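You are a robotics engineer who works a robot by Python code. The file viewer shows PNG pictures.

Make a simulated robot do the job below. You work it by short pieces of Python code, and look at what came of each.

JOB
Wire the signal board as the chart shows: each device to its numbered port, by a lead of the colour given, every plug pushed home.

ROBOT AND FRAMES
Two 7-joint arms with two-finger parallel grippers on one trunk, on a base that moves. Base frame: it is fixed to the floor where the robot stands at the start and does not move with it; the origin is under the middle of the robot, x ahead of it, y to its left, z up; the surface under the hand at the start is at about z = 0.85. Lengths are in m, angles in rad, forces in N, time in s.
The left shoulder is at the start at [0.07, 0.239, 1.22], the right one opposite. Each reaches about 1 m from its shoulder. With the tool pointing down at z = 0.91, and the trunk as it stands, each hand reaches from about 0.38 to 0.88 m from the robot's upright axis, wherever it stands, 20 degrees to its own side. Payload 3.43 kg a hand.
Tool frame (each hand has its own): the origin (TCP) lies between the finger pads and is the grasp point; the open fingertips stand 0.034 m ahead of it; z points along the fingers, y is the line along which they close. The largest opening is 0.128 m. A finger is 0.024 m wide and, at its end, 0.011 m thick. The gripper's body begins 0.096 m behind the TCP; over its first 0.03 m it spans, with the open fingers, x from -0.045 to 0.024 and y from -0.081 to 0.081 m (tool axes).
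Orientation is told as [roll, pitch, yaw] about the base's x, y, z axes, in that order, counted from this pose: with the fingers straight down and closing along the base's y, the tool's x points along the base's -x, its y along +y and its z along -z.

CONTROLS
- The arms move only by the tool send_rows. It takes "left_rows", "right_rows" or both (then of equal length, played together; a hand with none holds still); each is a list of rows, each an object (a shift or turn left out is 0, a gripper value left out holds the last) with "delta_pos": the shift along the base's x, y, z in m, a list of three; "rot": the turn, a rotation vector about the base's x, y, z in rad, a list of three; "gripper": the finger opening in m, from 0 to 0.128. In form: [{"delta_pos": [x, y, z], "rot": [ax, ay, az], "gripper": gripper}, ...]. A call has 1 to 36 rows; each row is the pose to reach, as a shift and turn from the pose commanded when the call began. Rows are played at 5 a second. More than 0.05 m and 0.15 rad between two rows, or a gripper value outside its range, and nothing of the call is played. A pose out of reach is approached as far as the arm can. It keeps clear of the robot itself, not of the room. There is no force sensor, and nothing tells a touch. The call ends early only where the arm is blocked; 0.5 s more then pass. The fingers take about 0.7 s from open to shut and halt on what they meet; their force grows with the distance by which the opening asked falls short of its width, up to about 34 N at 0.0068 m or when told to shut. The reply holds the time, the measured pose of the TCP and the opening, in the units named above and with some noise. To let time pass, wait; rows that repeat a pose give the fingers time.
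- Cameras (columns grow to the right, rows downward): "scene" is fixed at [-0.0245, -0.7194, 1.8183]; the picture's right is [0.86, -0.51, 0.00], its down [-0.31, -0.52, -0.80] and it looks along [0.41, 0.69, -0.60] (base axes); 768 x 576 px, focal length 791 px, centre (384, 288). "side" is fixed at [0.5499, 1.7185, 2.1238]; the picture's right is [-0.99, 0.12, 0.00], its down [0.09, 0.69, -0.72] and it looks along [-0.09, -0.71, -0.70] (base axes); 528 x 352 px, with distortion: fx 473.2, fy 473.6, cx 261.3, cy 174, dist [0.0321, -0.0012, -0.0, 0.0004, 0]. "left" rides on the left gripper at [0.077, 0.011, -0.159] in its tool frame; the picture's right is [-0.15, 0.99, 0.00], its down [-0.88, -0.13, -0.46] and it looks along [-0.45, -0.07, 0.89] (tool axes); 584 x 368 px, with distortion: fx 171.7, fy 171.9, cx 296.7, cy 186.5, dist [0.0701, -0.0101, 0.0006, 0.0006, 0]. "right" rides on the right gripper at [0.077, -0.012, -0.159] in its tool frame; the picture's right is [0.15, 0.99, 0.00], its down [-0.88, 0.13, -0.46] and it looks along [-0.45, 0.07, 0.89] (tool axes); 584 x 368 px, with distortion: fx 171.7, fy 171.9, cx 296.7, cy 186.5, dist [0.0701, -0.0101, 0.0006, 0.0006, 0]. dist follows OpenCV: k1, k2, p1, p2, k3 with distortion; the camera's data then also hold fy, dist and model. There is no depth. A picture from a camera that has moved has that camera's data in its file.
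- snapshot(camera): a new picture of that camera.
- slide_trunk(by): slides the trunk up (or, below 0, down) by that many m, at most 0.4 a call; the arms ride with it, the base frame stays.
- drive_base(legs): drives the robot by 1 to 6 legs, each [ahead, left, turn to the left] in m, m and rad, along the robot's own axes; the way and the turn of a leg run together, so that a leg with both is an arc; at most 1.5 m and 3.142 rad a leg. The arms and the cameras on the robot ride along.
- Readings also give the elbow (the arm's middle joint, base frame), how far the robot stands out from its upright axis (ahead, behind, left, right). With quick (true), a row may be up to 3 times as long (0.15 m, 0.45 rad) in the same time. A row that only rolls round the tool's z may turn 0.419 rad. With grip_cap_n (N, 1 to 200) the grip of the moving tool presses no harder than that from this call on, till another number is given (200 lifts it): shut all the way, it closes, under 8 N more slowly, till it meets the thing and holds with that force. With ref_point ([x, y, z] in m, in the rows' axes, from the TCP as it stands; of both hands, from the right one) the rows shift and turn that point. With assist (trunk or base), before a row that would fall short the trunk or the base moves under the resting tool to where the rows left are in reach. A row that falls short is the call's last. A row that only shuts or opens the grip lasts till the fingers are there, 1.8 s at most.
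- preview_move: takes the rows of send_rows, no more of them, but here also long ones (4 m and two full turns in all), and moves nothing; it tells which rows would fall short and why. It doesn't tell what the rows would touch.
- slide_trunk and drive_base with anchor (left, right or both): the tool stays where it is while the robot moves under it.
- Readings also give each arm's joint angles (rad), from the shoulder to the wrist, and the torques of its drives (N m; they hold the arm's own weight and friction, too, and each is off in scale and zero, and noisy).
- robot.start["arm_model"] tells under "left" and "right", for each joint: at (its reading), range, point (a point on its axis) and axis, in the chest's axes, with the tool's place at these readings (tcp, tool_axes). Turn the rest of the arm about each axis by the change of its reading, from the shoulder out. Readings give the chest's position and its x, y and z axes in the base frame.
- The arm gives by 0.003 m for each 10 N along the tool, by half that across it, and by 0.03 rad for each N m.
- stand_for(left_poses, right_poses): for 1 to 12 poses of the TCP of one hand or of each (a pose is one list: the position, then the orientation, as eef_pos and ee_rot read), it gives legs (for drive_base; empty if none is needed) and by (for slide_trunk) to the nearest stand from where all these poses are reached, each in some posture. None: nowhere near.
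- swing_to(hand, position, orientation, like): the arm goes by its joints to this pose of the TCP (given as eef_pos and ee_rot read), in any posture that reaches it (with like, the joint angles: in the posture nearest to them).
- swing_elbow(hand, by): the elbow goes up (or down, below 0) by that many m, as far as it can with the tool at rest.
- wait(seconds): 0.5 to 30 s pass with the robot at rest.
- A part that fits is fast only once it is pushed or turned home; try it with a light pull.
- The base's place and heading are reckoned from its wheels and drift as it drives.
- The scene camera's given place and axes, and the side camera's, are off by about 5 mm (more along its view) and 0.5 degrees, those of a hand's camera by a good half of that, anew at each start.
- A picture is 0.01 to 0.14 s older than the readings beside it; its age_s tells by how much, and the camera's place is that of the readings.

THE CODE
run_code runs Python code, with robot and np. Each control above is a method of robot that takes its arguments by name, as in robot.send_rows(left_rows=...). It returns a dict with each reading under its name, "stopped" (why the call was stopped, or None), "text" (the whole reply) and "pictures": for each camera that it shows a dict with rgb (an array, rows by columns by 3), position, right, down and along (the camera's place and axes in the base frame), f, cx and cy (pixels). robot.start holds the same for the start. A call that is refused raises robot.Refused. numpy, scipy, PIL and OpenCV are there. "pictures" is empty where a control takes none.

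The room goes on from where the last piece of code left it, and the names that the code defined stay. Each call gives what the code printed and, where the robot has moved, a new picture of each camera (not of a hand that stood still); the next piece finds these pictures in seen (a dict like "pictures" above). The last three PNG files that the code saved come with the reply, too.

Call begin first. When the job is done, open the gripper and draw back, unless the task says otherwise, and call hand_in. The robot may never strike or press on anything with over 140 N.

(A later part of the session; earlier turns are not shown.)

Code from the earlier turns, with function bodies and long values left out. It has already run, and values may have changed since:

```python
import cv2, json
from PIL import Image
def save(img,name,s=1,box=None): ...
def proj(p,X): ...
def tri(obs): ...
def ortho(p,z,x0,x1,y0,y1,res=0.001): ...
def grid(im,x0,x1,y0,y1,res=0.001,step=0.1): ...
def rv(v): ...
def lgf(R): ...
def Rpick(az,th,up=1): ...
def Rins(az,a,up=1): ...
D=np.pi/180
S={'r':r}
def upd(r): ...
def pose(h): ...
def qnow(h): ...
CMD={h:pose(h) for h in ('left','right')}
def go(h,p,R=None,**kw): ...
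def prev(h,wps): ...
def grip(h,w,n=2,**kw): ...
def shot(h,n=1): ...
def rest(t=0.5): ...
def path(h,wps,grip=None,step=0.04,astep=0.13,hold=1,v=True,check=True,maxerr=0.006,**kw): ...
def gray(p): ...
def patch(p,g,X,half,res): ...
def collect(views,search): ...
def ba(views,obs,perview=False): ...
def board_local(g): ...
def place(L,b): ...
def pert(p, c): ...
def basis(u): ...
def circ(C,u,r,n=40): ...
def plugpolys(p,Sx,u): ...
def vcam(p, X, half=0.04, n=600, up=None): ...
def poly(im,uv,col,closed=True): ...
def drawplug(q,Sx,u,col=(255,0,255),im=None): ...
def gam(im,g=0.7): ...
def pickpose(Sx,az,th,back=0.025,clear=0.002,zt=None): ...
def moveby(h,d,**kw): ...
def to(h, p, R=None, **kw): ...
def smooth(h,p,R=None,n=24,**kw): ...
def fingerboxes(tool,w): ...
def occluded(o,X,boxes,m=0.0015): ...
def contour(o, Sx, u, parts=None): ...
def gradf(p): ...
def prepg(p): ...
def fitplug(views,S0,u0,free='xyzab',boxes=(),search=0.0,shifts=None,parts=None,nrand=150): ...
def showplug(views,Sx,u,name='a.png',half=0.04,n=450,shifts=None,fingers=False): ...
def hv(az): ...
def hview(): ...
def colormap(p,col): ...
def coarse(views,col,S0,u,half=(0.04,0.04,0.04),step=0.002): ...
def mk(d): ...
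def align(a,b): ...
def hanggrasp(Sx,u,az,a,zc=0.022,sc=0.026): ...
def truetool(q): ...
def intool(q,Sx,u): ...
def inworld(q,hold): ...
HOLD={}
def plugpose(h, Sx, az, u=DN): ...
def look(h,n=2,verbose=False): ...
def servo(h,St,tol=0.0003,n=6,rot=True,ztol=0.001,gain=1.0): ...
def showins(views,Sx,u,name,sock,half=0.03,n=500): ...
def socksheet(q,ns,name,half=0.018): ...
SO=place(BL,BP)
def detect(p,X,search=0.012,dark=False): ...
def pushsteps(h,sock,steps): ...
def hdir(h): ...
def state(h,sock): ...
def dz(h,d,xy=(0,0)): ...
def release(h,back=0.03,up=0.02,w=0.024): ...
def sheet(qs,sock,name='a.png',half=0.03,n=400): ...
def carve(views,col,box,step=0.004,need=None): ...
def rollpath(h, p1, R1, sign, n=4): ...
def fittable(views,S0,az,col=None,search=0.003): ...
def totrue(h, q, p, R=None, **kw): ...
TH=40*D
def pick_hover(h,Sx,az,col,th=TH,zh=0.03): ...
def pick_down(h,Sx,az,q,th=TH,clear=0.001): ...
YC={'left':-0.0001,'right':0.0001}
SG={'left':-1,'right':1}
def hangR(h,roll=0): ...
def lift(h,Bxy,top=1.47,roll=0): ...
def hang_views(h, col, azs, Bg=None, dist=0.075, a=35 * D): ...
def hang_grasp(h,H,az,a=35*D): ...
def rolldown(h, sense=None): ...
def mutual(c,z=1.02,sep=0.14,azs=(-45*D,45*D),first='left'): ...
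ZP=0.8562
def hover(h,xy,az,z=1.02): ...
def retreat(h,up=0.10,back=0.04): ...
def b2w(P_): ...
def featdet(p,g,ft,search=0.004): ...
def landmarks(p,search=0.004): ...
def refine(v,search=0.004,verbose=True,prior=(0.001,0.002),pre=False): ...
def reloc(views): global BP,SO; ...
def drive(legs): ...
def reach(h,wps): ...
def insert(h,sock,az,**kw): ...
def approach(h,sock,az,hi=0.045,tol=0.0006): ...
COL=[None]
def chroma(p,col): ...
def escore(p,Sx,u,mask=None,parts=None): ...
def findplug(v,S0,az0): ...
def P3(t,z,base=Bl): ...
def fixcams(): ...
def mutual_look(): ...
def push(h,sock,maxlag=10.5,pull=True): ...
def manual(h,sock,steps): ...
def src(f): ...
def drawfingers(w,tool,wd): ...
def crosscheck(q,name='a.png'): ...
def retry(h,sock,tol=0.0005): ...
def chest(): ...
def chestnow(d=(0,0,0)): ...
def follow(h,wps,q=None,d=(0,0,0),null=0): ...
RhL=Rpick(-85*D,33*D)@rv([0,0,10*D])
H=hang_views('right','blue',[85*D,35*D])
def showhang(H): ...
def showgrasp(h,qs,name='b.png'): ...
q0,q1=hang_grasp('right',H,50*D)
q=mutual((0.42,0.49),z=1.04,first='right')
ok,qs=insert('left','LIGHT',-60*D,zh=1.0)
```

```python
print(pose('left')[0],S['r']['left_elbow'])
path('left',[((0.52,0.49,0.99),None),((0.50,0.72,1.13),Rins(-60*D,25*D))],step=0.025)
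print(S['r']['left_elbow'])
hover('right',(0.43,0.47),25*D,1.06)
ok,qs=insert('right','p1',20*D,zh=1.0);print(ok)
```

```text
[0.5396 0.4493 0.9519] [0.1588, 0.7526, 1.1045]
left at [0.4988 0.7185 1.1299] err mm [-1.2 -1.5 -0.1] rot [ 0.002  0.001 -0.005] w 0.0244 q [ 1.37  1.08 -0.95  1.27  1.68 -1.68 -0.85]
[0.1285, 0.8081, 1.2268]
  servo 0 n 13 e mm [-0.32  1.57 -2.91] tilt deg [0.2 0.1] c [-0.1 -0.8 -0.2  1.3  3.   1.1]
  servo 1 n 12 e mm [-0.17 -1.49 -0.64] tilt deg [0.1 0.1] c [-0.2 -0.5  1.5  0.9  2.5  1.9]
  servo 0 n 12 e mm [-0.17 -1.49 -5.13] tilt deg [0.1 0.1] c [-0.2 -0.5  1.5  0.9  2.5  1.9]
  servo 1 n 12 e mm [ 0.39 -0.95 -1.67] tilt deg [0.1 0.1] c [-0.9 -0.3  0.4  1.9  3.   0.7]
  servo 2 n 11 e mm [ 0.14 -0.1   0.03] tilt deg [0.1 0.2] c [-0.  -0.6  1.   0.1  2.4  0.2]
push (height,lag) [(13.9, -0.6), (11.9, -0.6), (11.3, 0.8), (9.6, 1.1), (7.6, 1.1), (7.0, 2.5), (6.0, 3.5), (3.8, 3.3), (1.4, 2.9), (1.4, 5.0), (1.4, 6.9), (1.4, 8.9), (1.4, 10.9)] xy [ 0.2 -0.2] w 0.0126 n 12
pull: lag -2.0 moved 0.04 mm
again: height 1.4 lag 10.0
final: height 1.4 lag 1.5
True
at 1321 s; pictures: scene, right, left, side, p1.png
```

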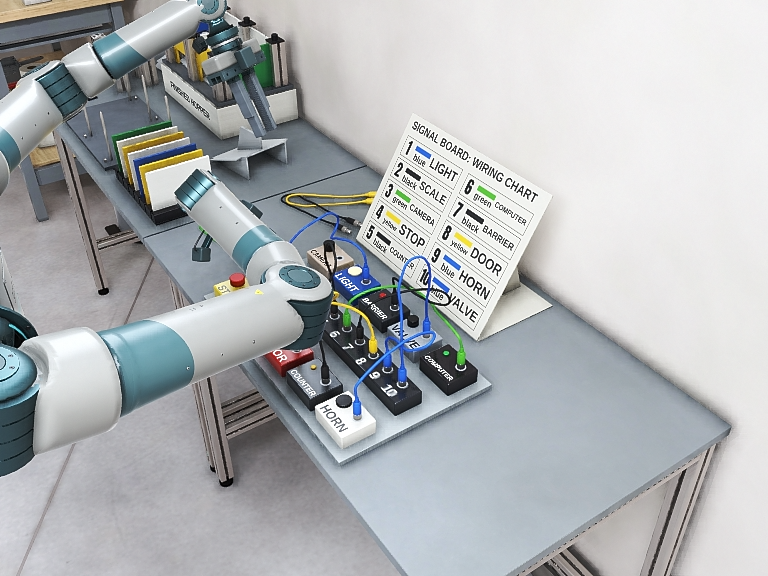

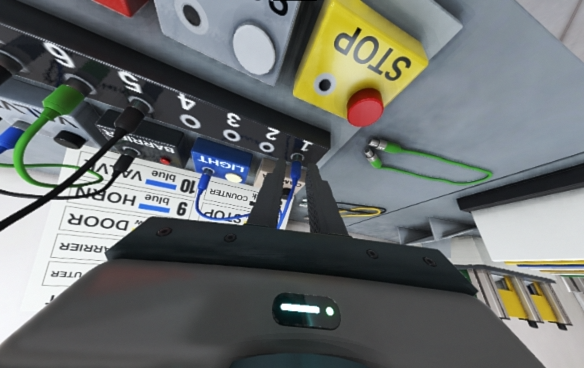

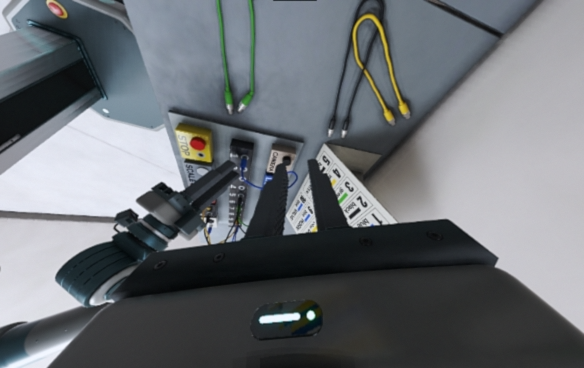

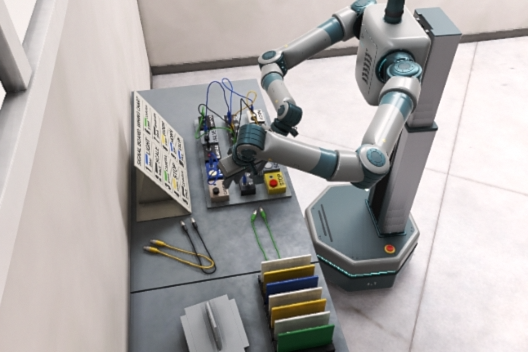

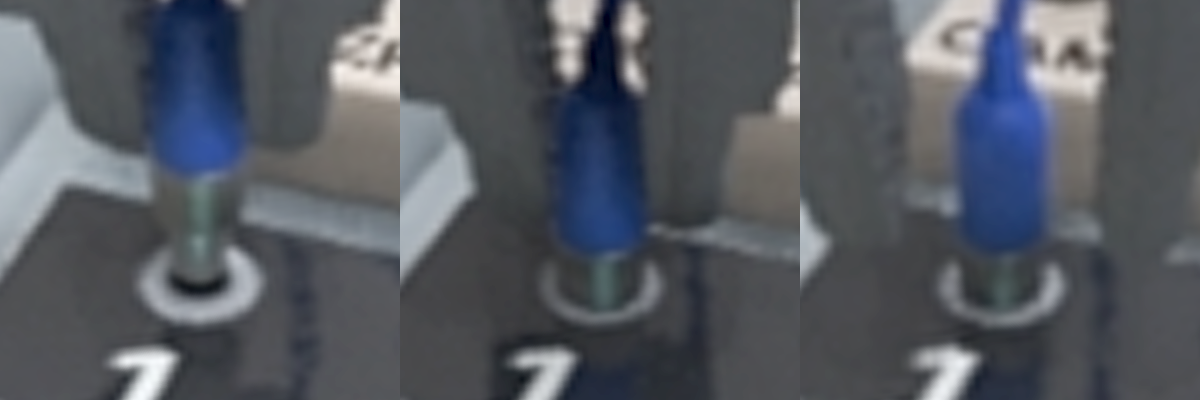

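```python
path('right',[((0.37,0.47,1.05),None),((0.36,0.42,1.18),Rins(35*D,30*D)),((0.37,0.15,1.22),Rins(45*D,25*D))],step=0.03)
smooth('left',(0.42,0.67,0.97),Rins(-80*D,12*D),n=12,grip=0.10,v=False);rest(0.5);g1=look('left',3,True)
im=ortho(g1,ZP,0.30,0.62,0.45,0.86,0.0004);Image.fromarray(grid(im,0.30,0.62,0.45,0.86,0.0004,0.05)).save('a.png')
s1=shot('scene',2);save(s1['rgb'],'b.png',3,(180,170,500,460))
```

```text
right at [0.3689 0.1516 1.2198] err mm [-1.1  1.6 -0.2] rot [ 0.001 -0.006  0.001] w 0.0248 q [ 1.61  0.52 -1.06  2.11  1.55 -1.71  0.79]
refine n 3 c [ 1.3 -0.7 -0.9  0.6 -2.   1.1] rms 0.8
at 1329 s; pictures: scene, right, left, side, a.png, b.png
```

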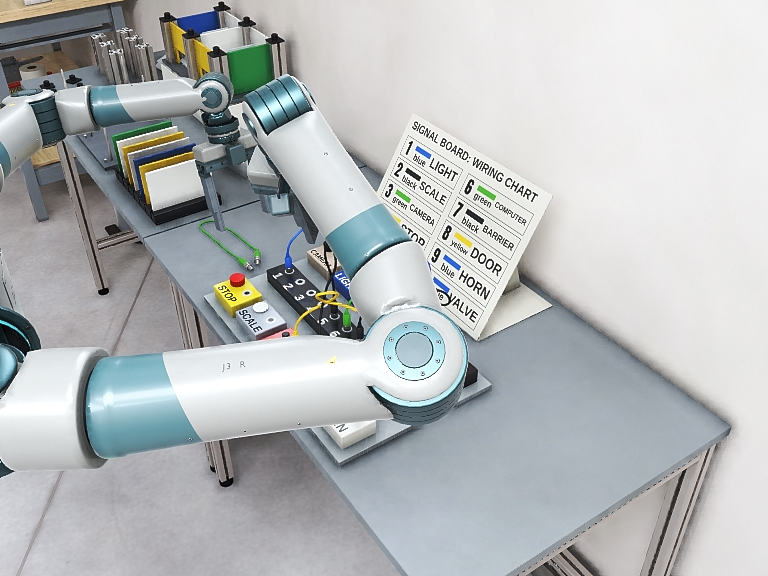

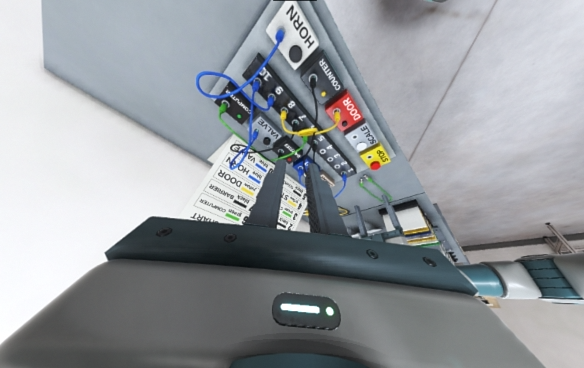

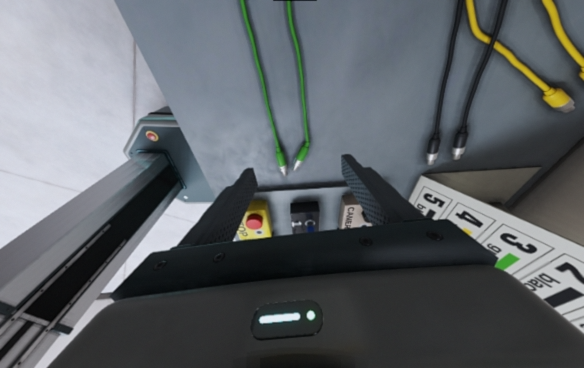

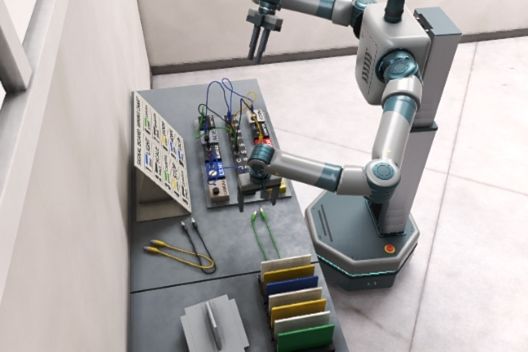

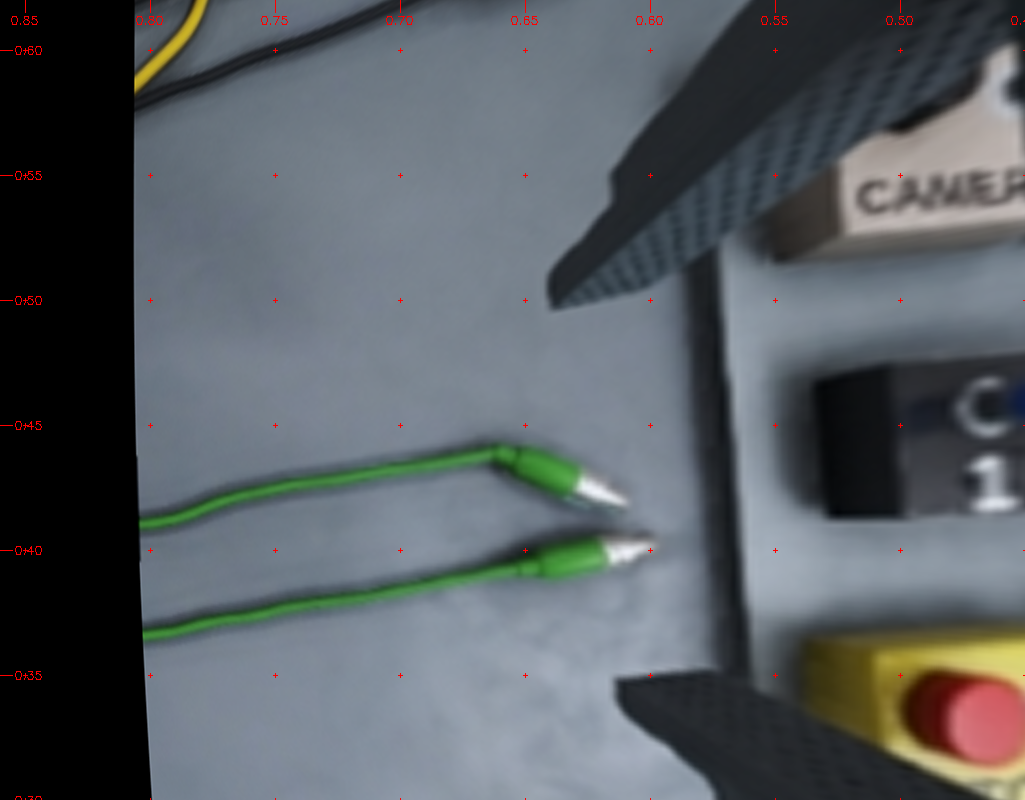

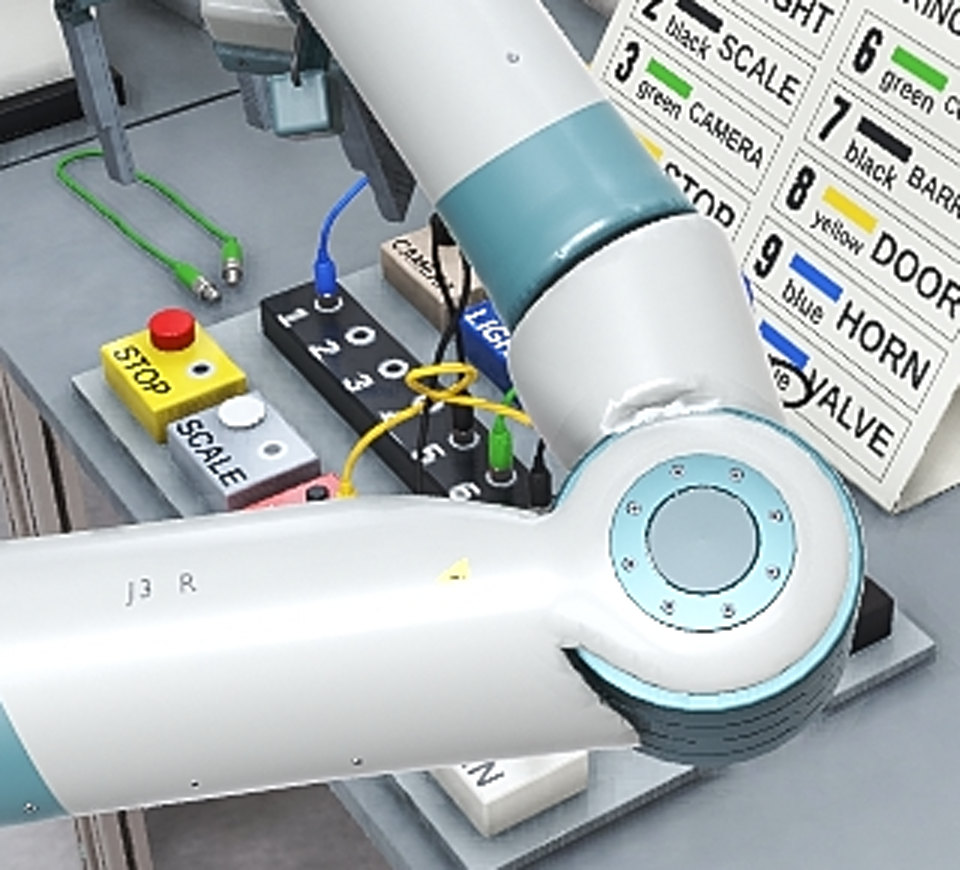

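```python
COL[0]='green'
Sx,az=findplug([g1],(0.401,0.609),-80*D);print(Sx,az/D)
def topick(h,Sx,az,th,zup=0.2):
    pp,Rp=pickpose(Sx,az,th,clear=0.001)
    p=CMD[h][0];go(h,(p[0],p[1],max(p[2],pp[2]+zup)),None,grip=0.026,v=False)
    wp=rollpath(h,pp+[0,0,zup],Rp,SG[h],n=6)
    path(h,wp[:3],v=False);path(h,wp[3:]);go(h,pp+[0,0,0.08],Rp)
print(SG)
assert SG['left']==-1
topick('left',Sx,az,TH)
Sx,az,q=pick_hover('left',Sx,az,'green')
print(S['r']['left_elbow'],qnow('left'))
def showfit(q,Sx,az):
    w=vcam(q,Sx-0.012*hv(az),0.05,600);raw=w['rgb'].copy();drawplug(w,Sx,hv(az));Image.fromarray(gam(np.hstack([raw,w['rgb']]),0.7)).save('a.png')
showfit(q,Sx,az)
```

```text
[0.3998 0.6127 0.8562] -80.90432502453427
{'left': -1, 'right': 1}
left at [0.3919 0.6567 1.0807] err mm [-1.   1.2 -0.6] rot [ 0.002  0.002 -0.   ] w 0.0258 q [ 1.21  1.35 -1.15  1.53  2.33 -1.37  1.83]
left at [0.3897 0.6581 0.9606] err mm [-3.2  2.6 -0.7] rot [-0.001  0.002 -0.001] w 0.0258 q [ 1.    1.31 -1.19  1.46  2.34 -1.22  1.61]
refine n 18 c [-0.  -0.8 -0.1  0.3 -1.9  0.1] rms 1.1
fit [0.4006 0.6122 0.8562] -79.4 moved mm [ 0.8 -0.5  0. ]
[0.0383, 0.8386, 1.1654] [ 0.92   1.251 -1.204  1.396  2.342 -1.173  1.522]
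at 1340 s; pictures: scene, left, side, a.png
```

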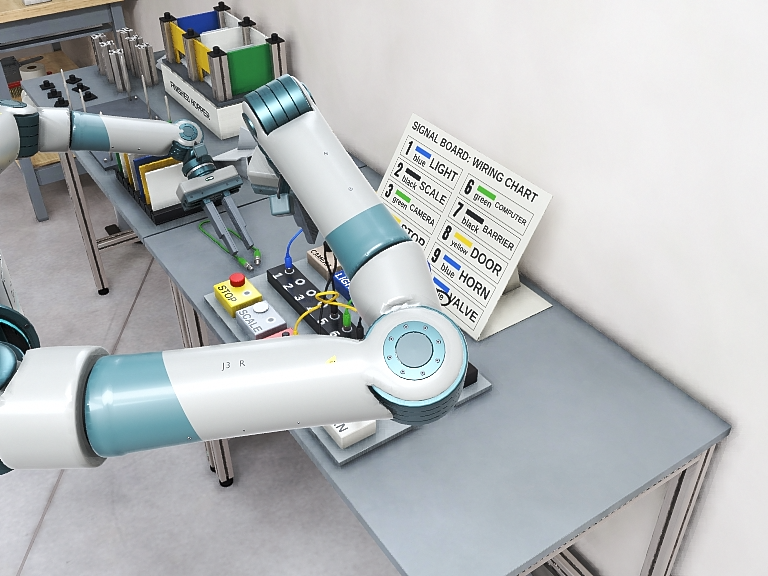

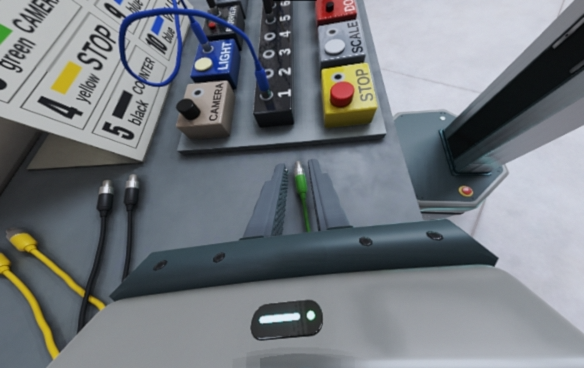

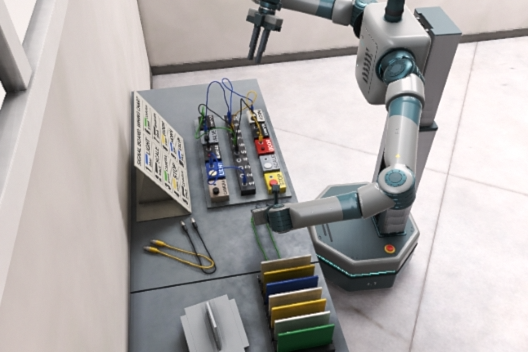

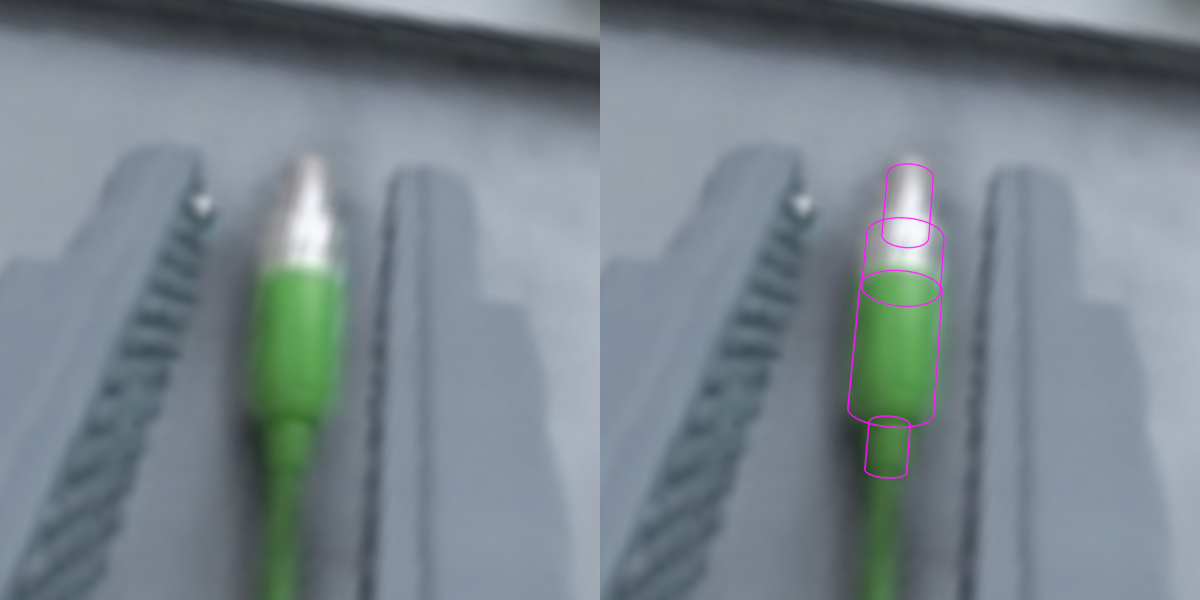

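```python
Sx=Sx+0.0008*hv(az)
def pick_slide(h,Sx,az,q,th=TH,clear=0.001,lat=0.0,w0=0.021,back=0.018):
    pp,Rp=pickpose(Sx,az,th,clear=clear);pp=pp+lat*hv(az+90*D);grip(h,w0,3)
    totrue(h,q,pp+[0,0,0.016]-back*hv(az),Rp,step=0.01,v=False);q=look(h,1)
    totrue(h,q,pp+[0,0,0.003]-back*hv(az),Rp,step=0.004,v=False,hold=2);q=look(h,1);print('behind err',((pp+[0,0,0.003]-back*hv(az)-truetool(q)[0])*1e3).round(1))
    totrue(h,q,pp+[0,0,0.001],Rp,step=0.003,v=False,hold=2);q0=look(h,2);e=pp-truetool(q0)[0]
    if abs(e[2])>0.0008 or np.linalg.norm(e[:2])>0.0015:
        totrue(h,q0,pp,None,step=0.003,v=False,hold=2);q0=look(h,2);e=pp-truetool(q0)[0]
    print('pick err mm',(e*1e3).round(1),'n',q0['n']);return q0
q0=pick_slide('left',Sx,az,q,lat=-0.001)
showfit(q0,Sx,az)
```

```text
behind err [-0.3  0.  -0.4]
pick err mm [ 0.8 -1.1 -0.3] n 13
at 1345 s; pictures: scene, left, side, a.png
```

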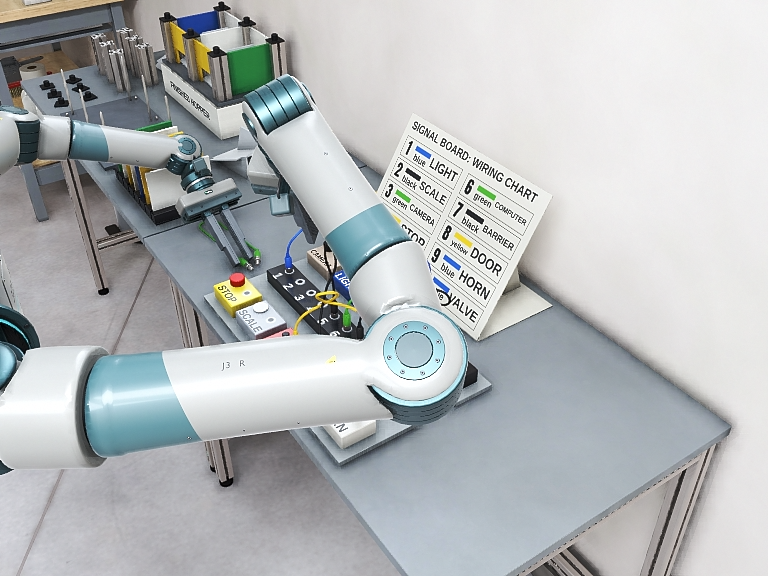

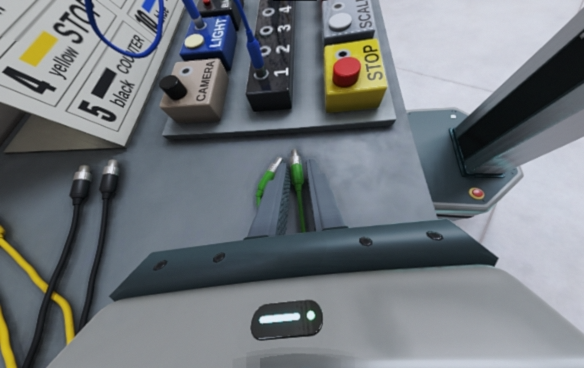

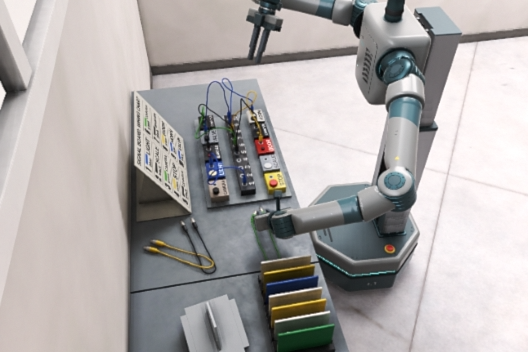

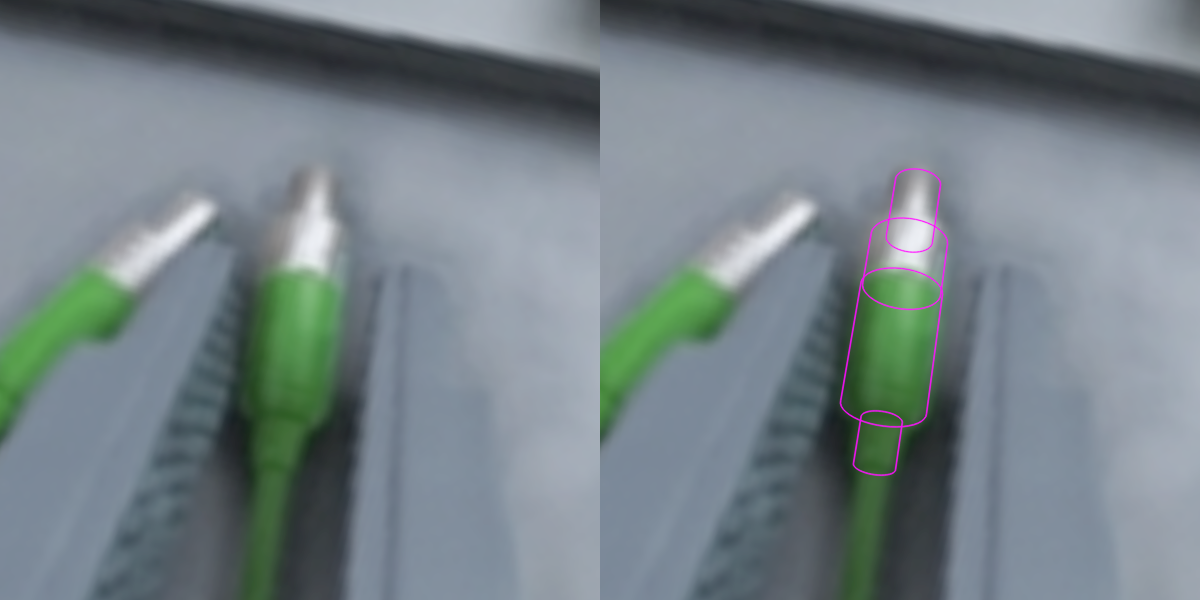

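```python
def pick_close(h,Sx,az):
    upd(robot.send_rows(**{h+'_rows':[{'gripper':w} for w in (0.017,0.013,0.008,0.0,0.0)]}));rest();print('w',S['r'][h+'_width'])
    q1=look(h,2);s,u=intool(q1,Sx,hv(az))
    HOLD[h]=(np.array([s[0],YC[h],s[2]]),np.array([u[0],0,u[2]])/np.hypot(u[0],u[2]));print('hold',s,u)
    w=vcam(q1,Sx-0.012*hv(az),0.04,500);raw=w['rgb'].copy();drawplug(w,*inworld(q1,HOLD[h]));Image.fromarray(gam(np.hstack([raw,w['rgb']]),0.7)).save('a.png')
    return q1
moveby('left',[0.0013,-0.001,0],step=0.002,hold=2,v=False)
q1=pick_close('left',Sx,az)
assert 0.011<S['r']['left_width']<0.014
h='left'
moveby(h,[0,0,0.03],step=0.01,v=False)
go(h,(0.40,0.68,1.05),step=0.025,v=False)
go(h,(0.42,0.67,1.22),step=0.02,v=False);rest()
s1=shot('scene',1);save(s1['rgb'],'b.png',3,(130,30,400,320))
```

```text
w 0.0126
hold [ 0.0076 -0.0005  0.0491] [0.64   0.004  0.7683]
at 1354 s; pictures: scene, left, side, a.png, b.png
```

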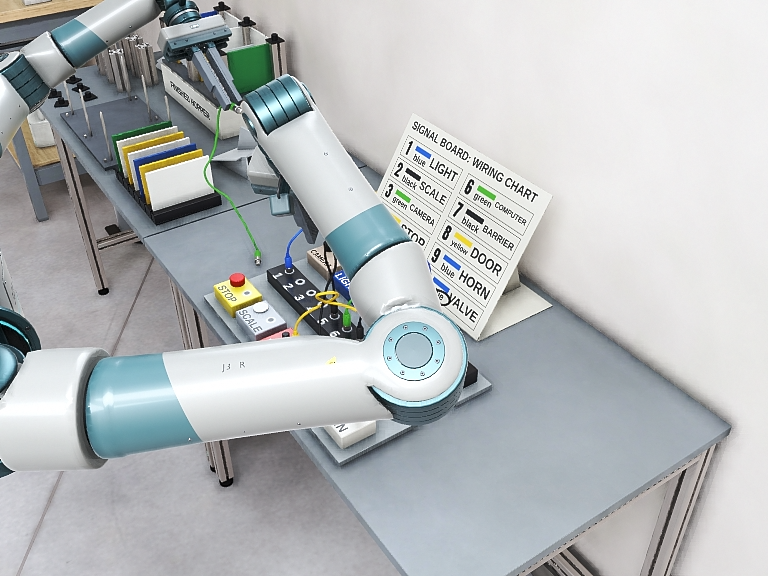

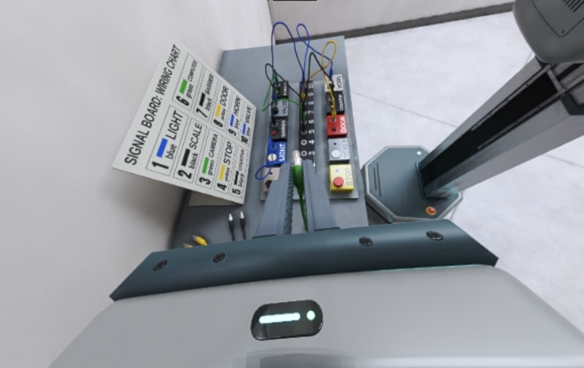

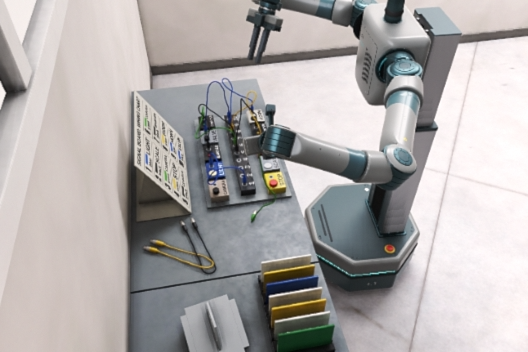

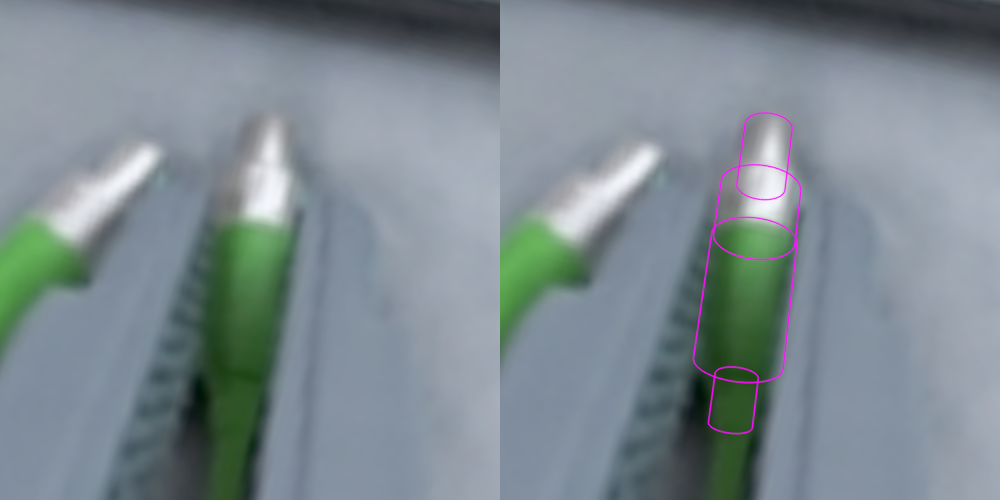

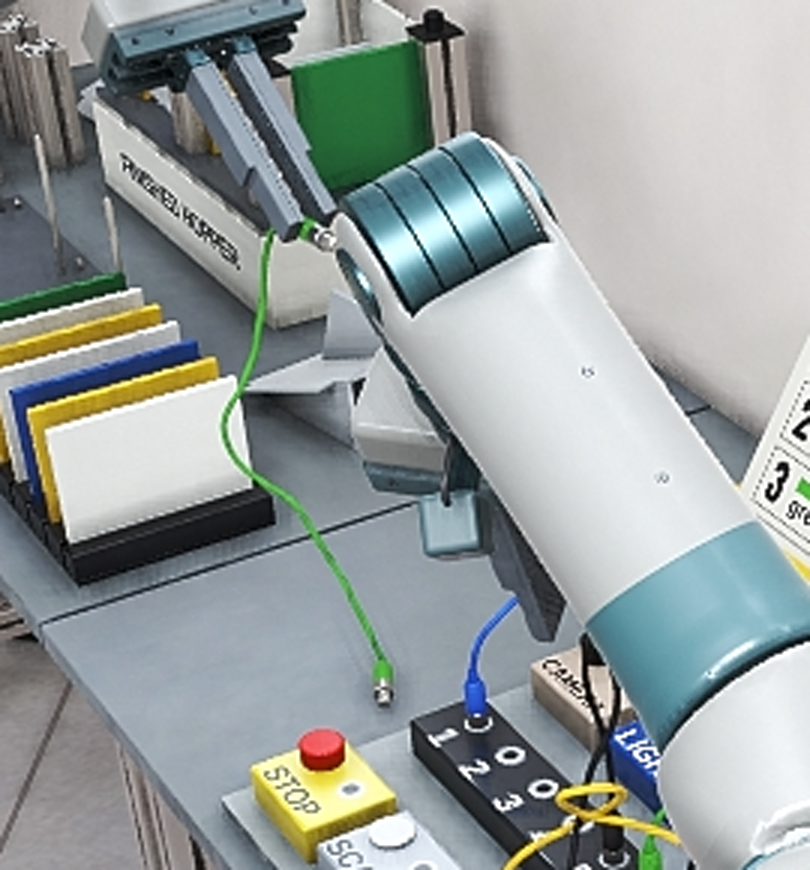

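```python
go(h,(0.425,0.63,1.27),RhL,step=0.012,astep=0.06,v=False)
go(h,(0.425,0.605,1.35),RhL,step=0.008,v=False)
smooth('left',(0.41,0.59,1.47),RhL,n=12,v=False)
smooth('left',(0.40,0.43,1.55),RhL,n=22)
COL[0]='green'
H=hang_views('right','green',[85*D,35*D]);showhang(H)
```

```text
left at [0.3998 0.4295 1.5495] err mm [-0.2 -0.5 -0.5] rot [-0.001  0.002 -0.003] w 0.0126 q [ 2.01  0.75 -0.99  1.23  2.35 -1.68  2.48]
refine n 18 c [ 0.4 -0.6  0.1  1.2  0.9  0.6] rms 0.9
refine n 21 c [-0.5 -0.9  0.7 -0.1  1.7  0.3] rms 0.9
hang [0.4094 0.4731 1.1163] [-0.0117 -0.0158 -0.9998] coarse 0.98 offset [ 0.0097  0.0434 -0.4329]
at 1385 s; pictures: scene, right, left, side, a.png
```

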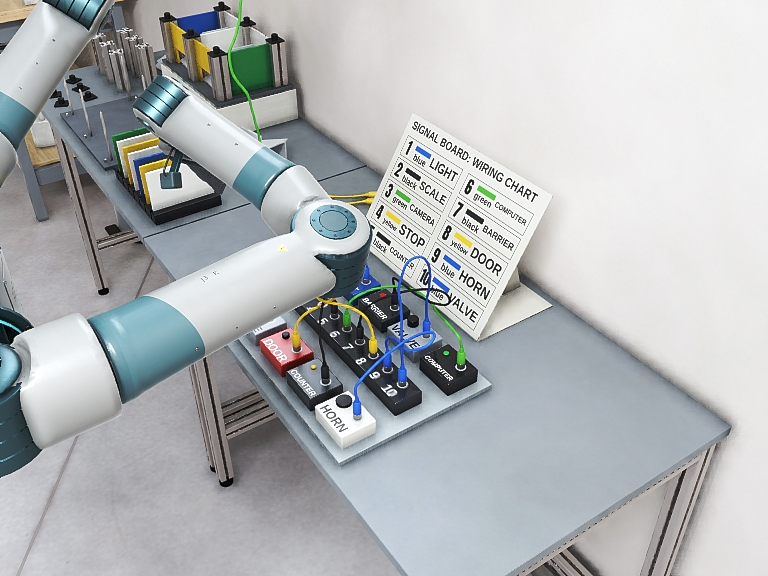

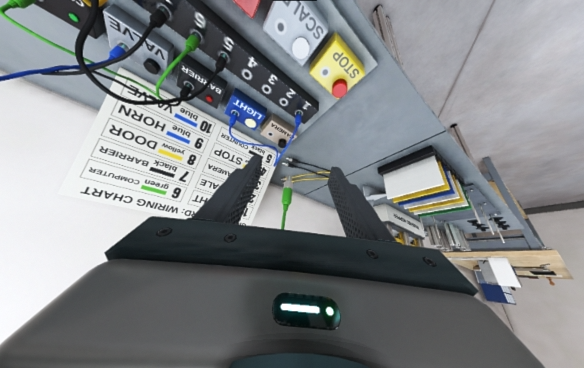

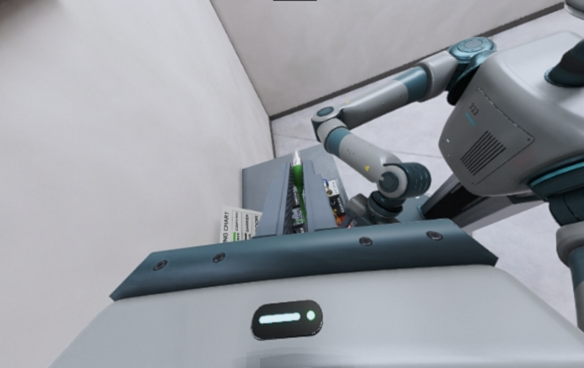

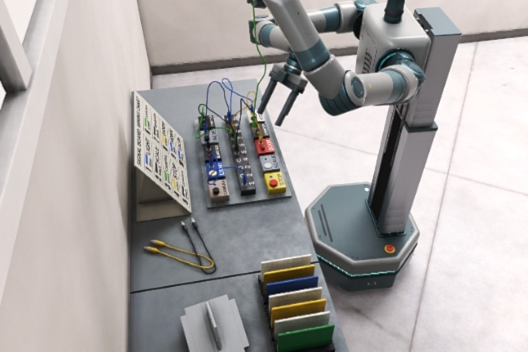

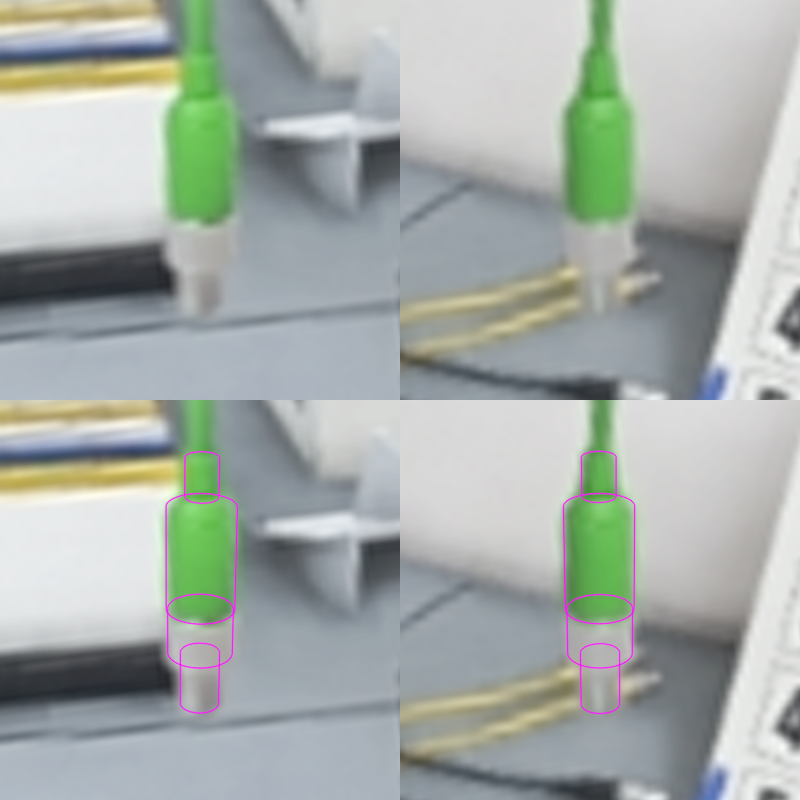

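```python
q0,q1=hang_grasp('right',H,50*D);showgrasp('right',(q0,q1))
assert 0.011<S['r']['right_width']<0.014
rolldown('left')
COL[0]=None
q=mutual((0.41,0.49),z=1.05,first='right')
sv,sd=fixcams()
Image.fromarray(np.hstack([cv2.resize(q[k]['rgb'][40:240,150:450],None,fx=2.6,fy=2.6,interpolation=cv2.INTER_CUBIC) for k in ('left','right')])).save('b.png')
save(sd['rgb'],'c.png',7,(170,110,300,220))
```

```text
refine n 13 c [-0.6 -0.5  1.   0.9  0.6 -0.3] rms 0.8
in tool [0.0152 0.0011 0.0435] [ 0.5765 -0.0078  0.817 ] refit mm [-0.1  0.  -0.2]
w 0.0126
left at [0.4433 0.6267 1.2789] err mm [-0.4  1.3 -1.2] rot [ 0.    -0.001 -0.   ] w 0.0126 q [ 1.5   1.03 -0.81  1.35  2.01 -1.86 -0.86]
refine n 17 c [-0.5  0.7 -0.   0.4 -0.2 -2.2] rms 0.5
refine n 18 c [ 0.6 -0.3  0.3  0.7  1.5 -0.3] rms 0.9
left fit minus hold (tool mm) [-0.3  0.8 -1.3]
right fit minus hold (tool mm) [ 0.8 -0.1 -0.5]
at 1405 s; pictures: scene, right, left, side, a.png, b.png, c.png
```

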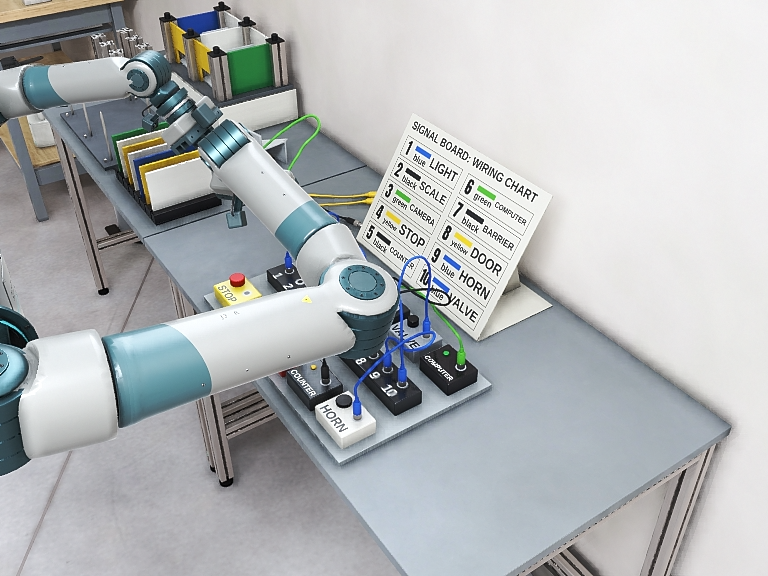

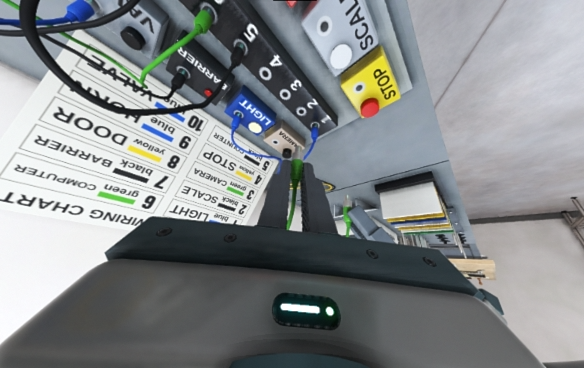

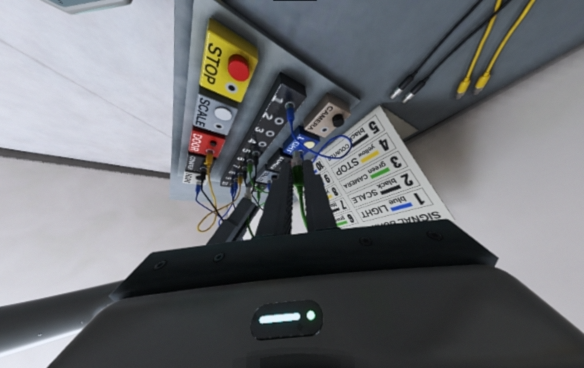

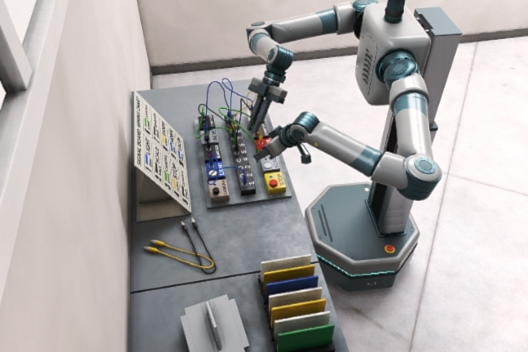

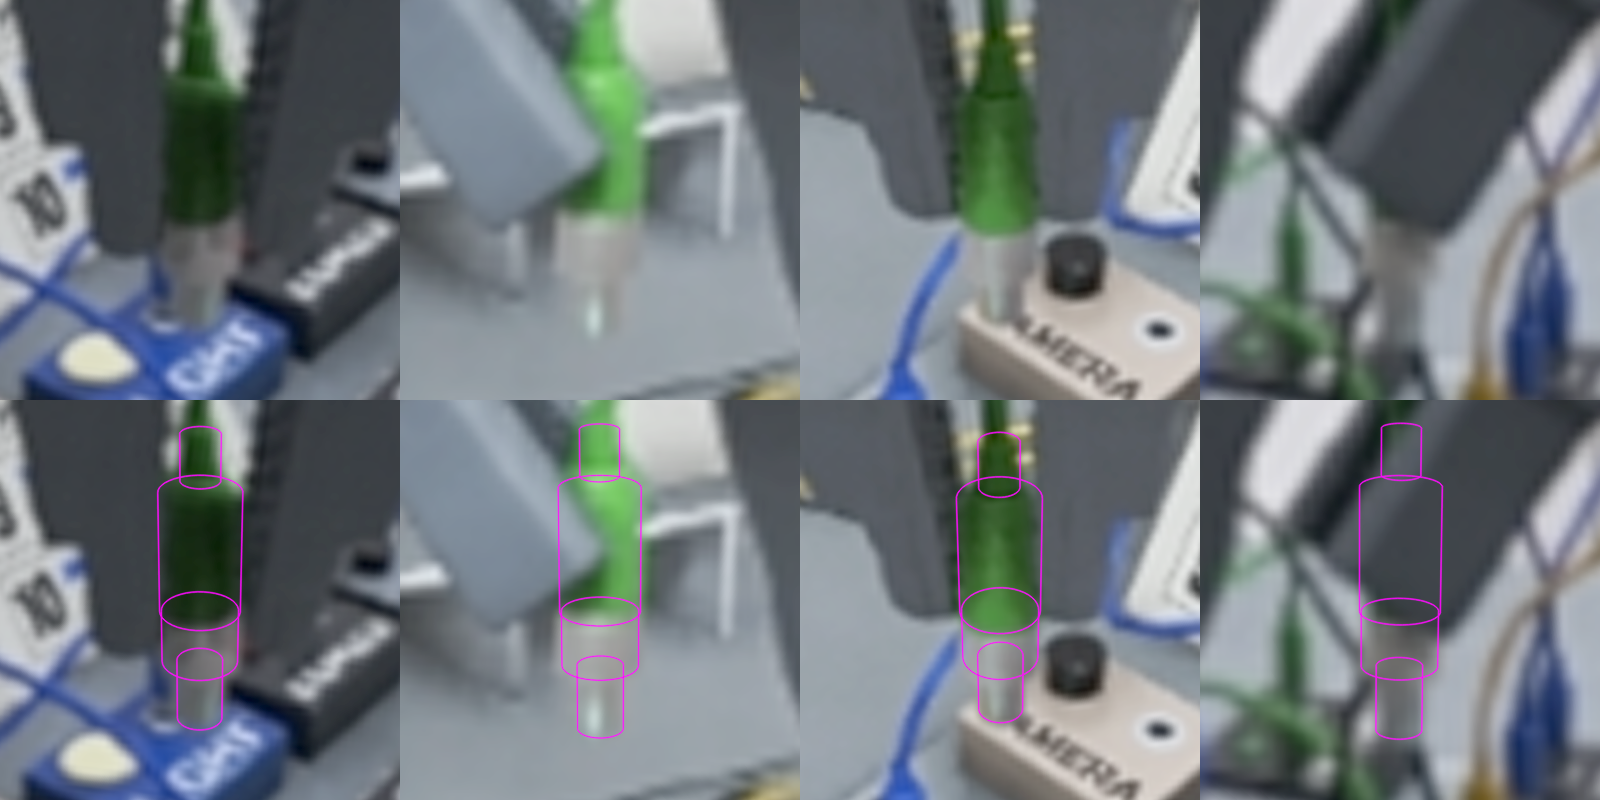

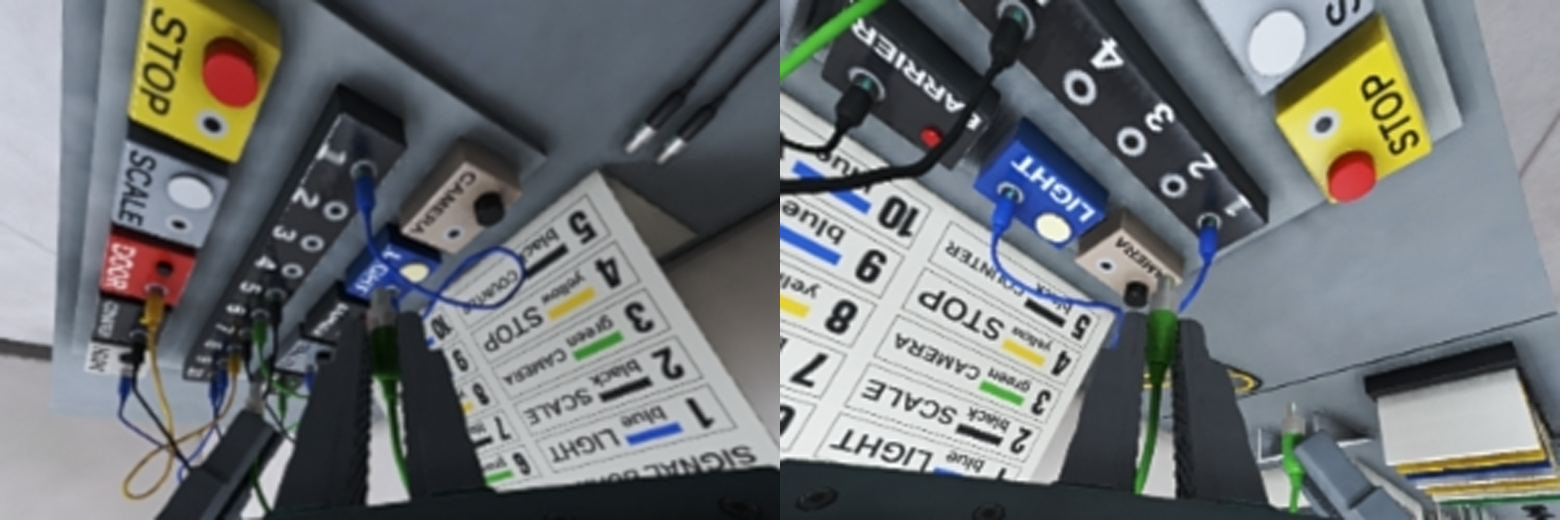

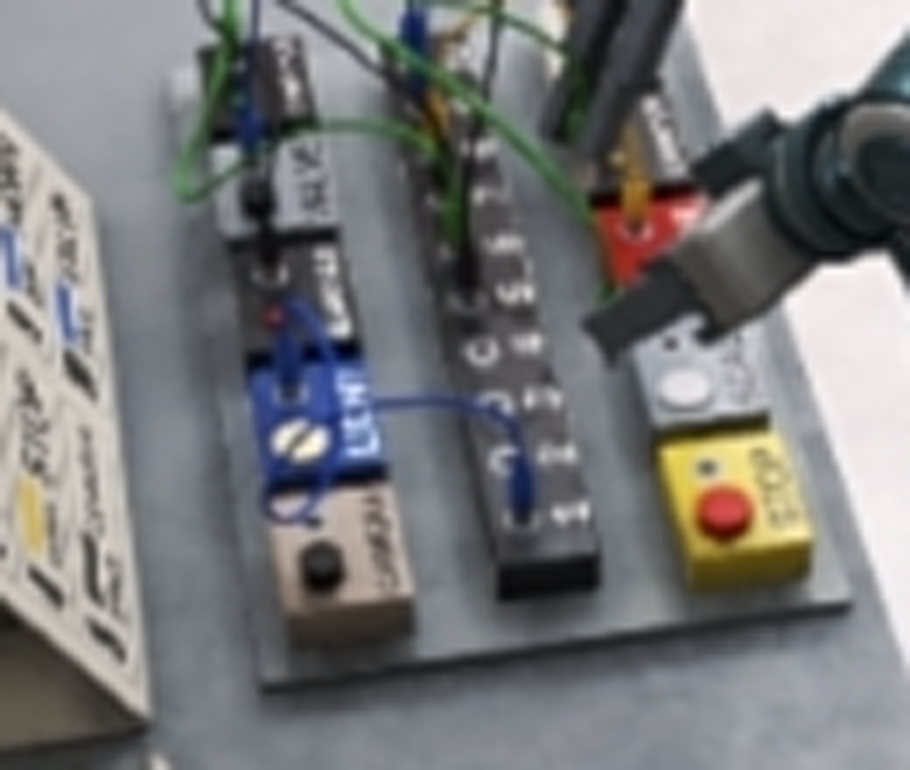

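```python
Lv=lambda u,v:np.array([u,v])/2.6+[150,40]-0.3
Sv=lambda u,v:np.array([u,v])/7+[170,110]-0.43
for nm,a_,b_ in [('end',(521,262),(295,521)),('cross',(427,290),(338,400)),('side a',(478,308),(272,490)),('side b',(482,248),(330,480))]:
    print(nm,tri([(q['left'],Lv(*a_)),(sd,Sv(*b_))]))
print(SO['CAMERA'],SO['p1'],SO['LIGHT'],SO['p3'])
# blue voxel carving for the whole lead
def bluemask(p):
    im=cv2.resize(p['rgb'],None,fx=3,fy=3,interpolation=cv2.INTER_CUBIC).astype(float);return im[...,2]-np.maximum(im[...,0],im[...,1])*1.0
vs=[q['left'],q['right'],H['HV'][0],H['HV'][1],sd]
X=np.stack(np.meshgrid(np.arange(0.43,0.66,0.002),np.arange(0.37,0.62,0.002),np.arange(0.94,1.08,0.002),indexing='ij'),-1).reshape(-1,3)
cnt=np.zeros(len(X))
for p_ in vs:
    m=bluemask(p_);uv=(proj(p_,X)*3+1).round().astype(int);okk=(uv[:,0]>=0)&(uv[:,0]<m.shape[1])&(uv[:,1]>=0)&(uv[:,1]<m.shape[0])
    val=np.zeros(len(X));val[okk]=cv2.dilate(m,np.ones((3,3)))[uv[okk,1],uv[okk,0]];cnt+=val>22
P=X[cnt>=4];print(len(P))
im=np.full((750,1500,3),255,np.uint8)
for p_ in P:
    c=int(np.clip((p_[2]-0.94)/0.14,0,1)*255)
    cv2.circle(im,(int((0.62-p_[1])*3000),int((0.66-p_[0])*3000)),3,(c,0,255-c),-1)
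    cv2.circle(im,(750+int((0.62-p_[1])*3000),int((1.1-p_[2])*3000)),3,(c,0,255-c),-1)
for k in ('CAMERA','p1','LIGHT','p2','p3'):
    p_=SO[k];cv2.circle(im,(int((0.62-p_[1])*3000),int((0.66-p_[0])*3000)),21,(0,160,0),2);cv2.circle(im,(750+int((0.62-p_[1])*3000),int((1.1-p_[2])*3000)),10,(0,160,0),2)
Image.fromarray(im).save('a.png')
```

```text
end (array([0.5765, 0.5447, 0.9492]), [array([-0.3,  0.9]), array([0.1, 0.5])])
cross (array([0.5499, 0.4609, 0.9419]), [array([-1.2,  3.4]), array([0.3, 2.2])])
side a (array([0.5879, 0.4982, 0.9467]), [array([ 2.1, -5.1]), array([-0.4, -3.5])])
side b (array([0.5557, 0.5207, 0.939 ]), [array([-1.5,  5.4]), array([0.9, 3.1])])
[0.5588 0.4997 0.8919] [0.4508 0.5091 0.8918] [0.5668 0.4    0.8917] [0.4578 0.4214 0.8917]
7553
at 1405 s; pictures: a.png
```

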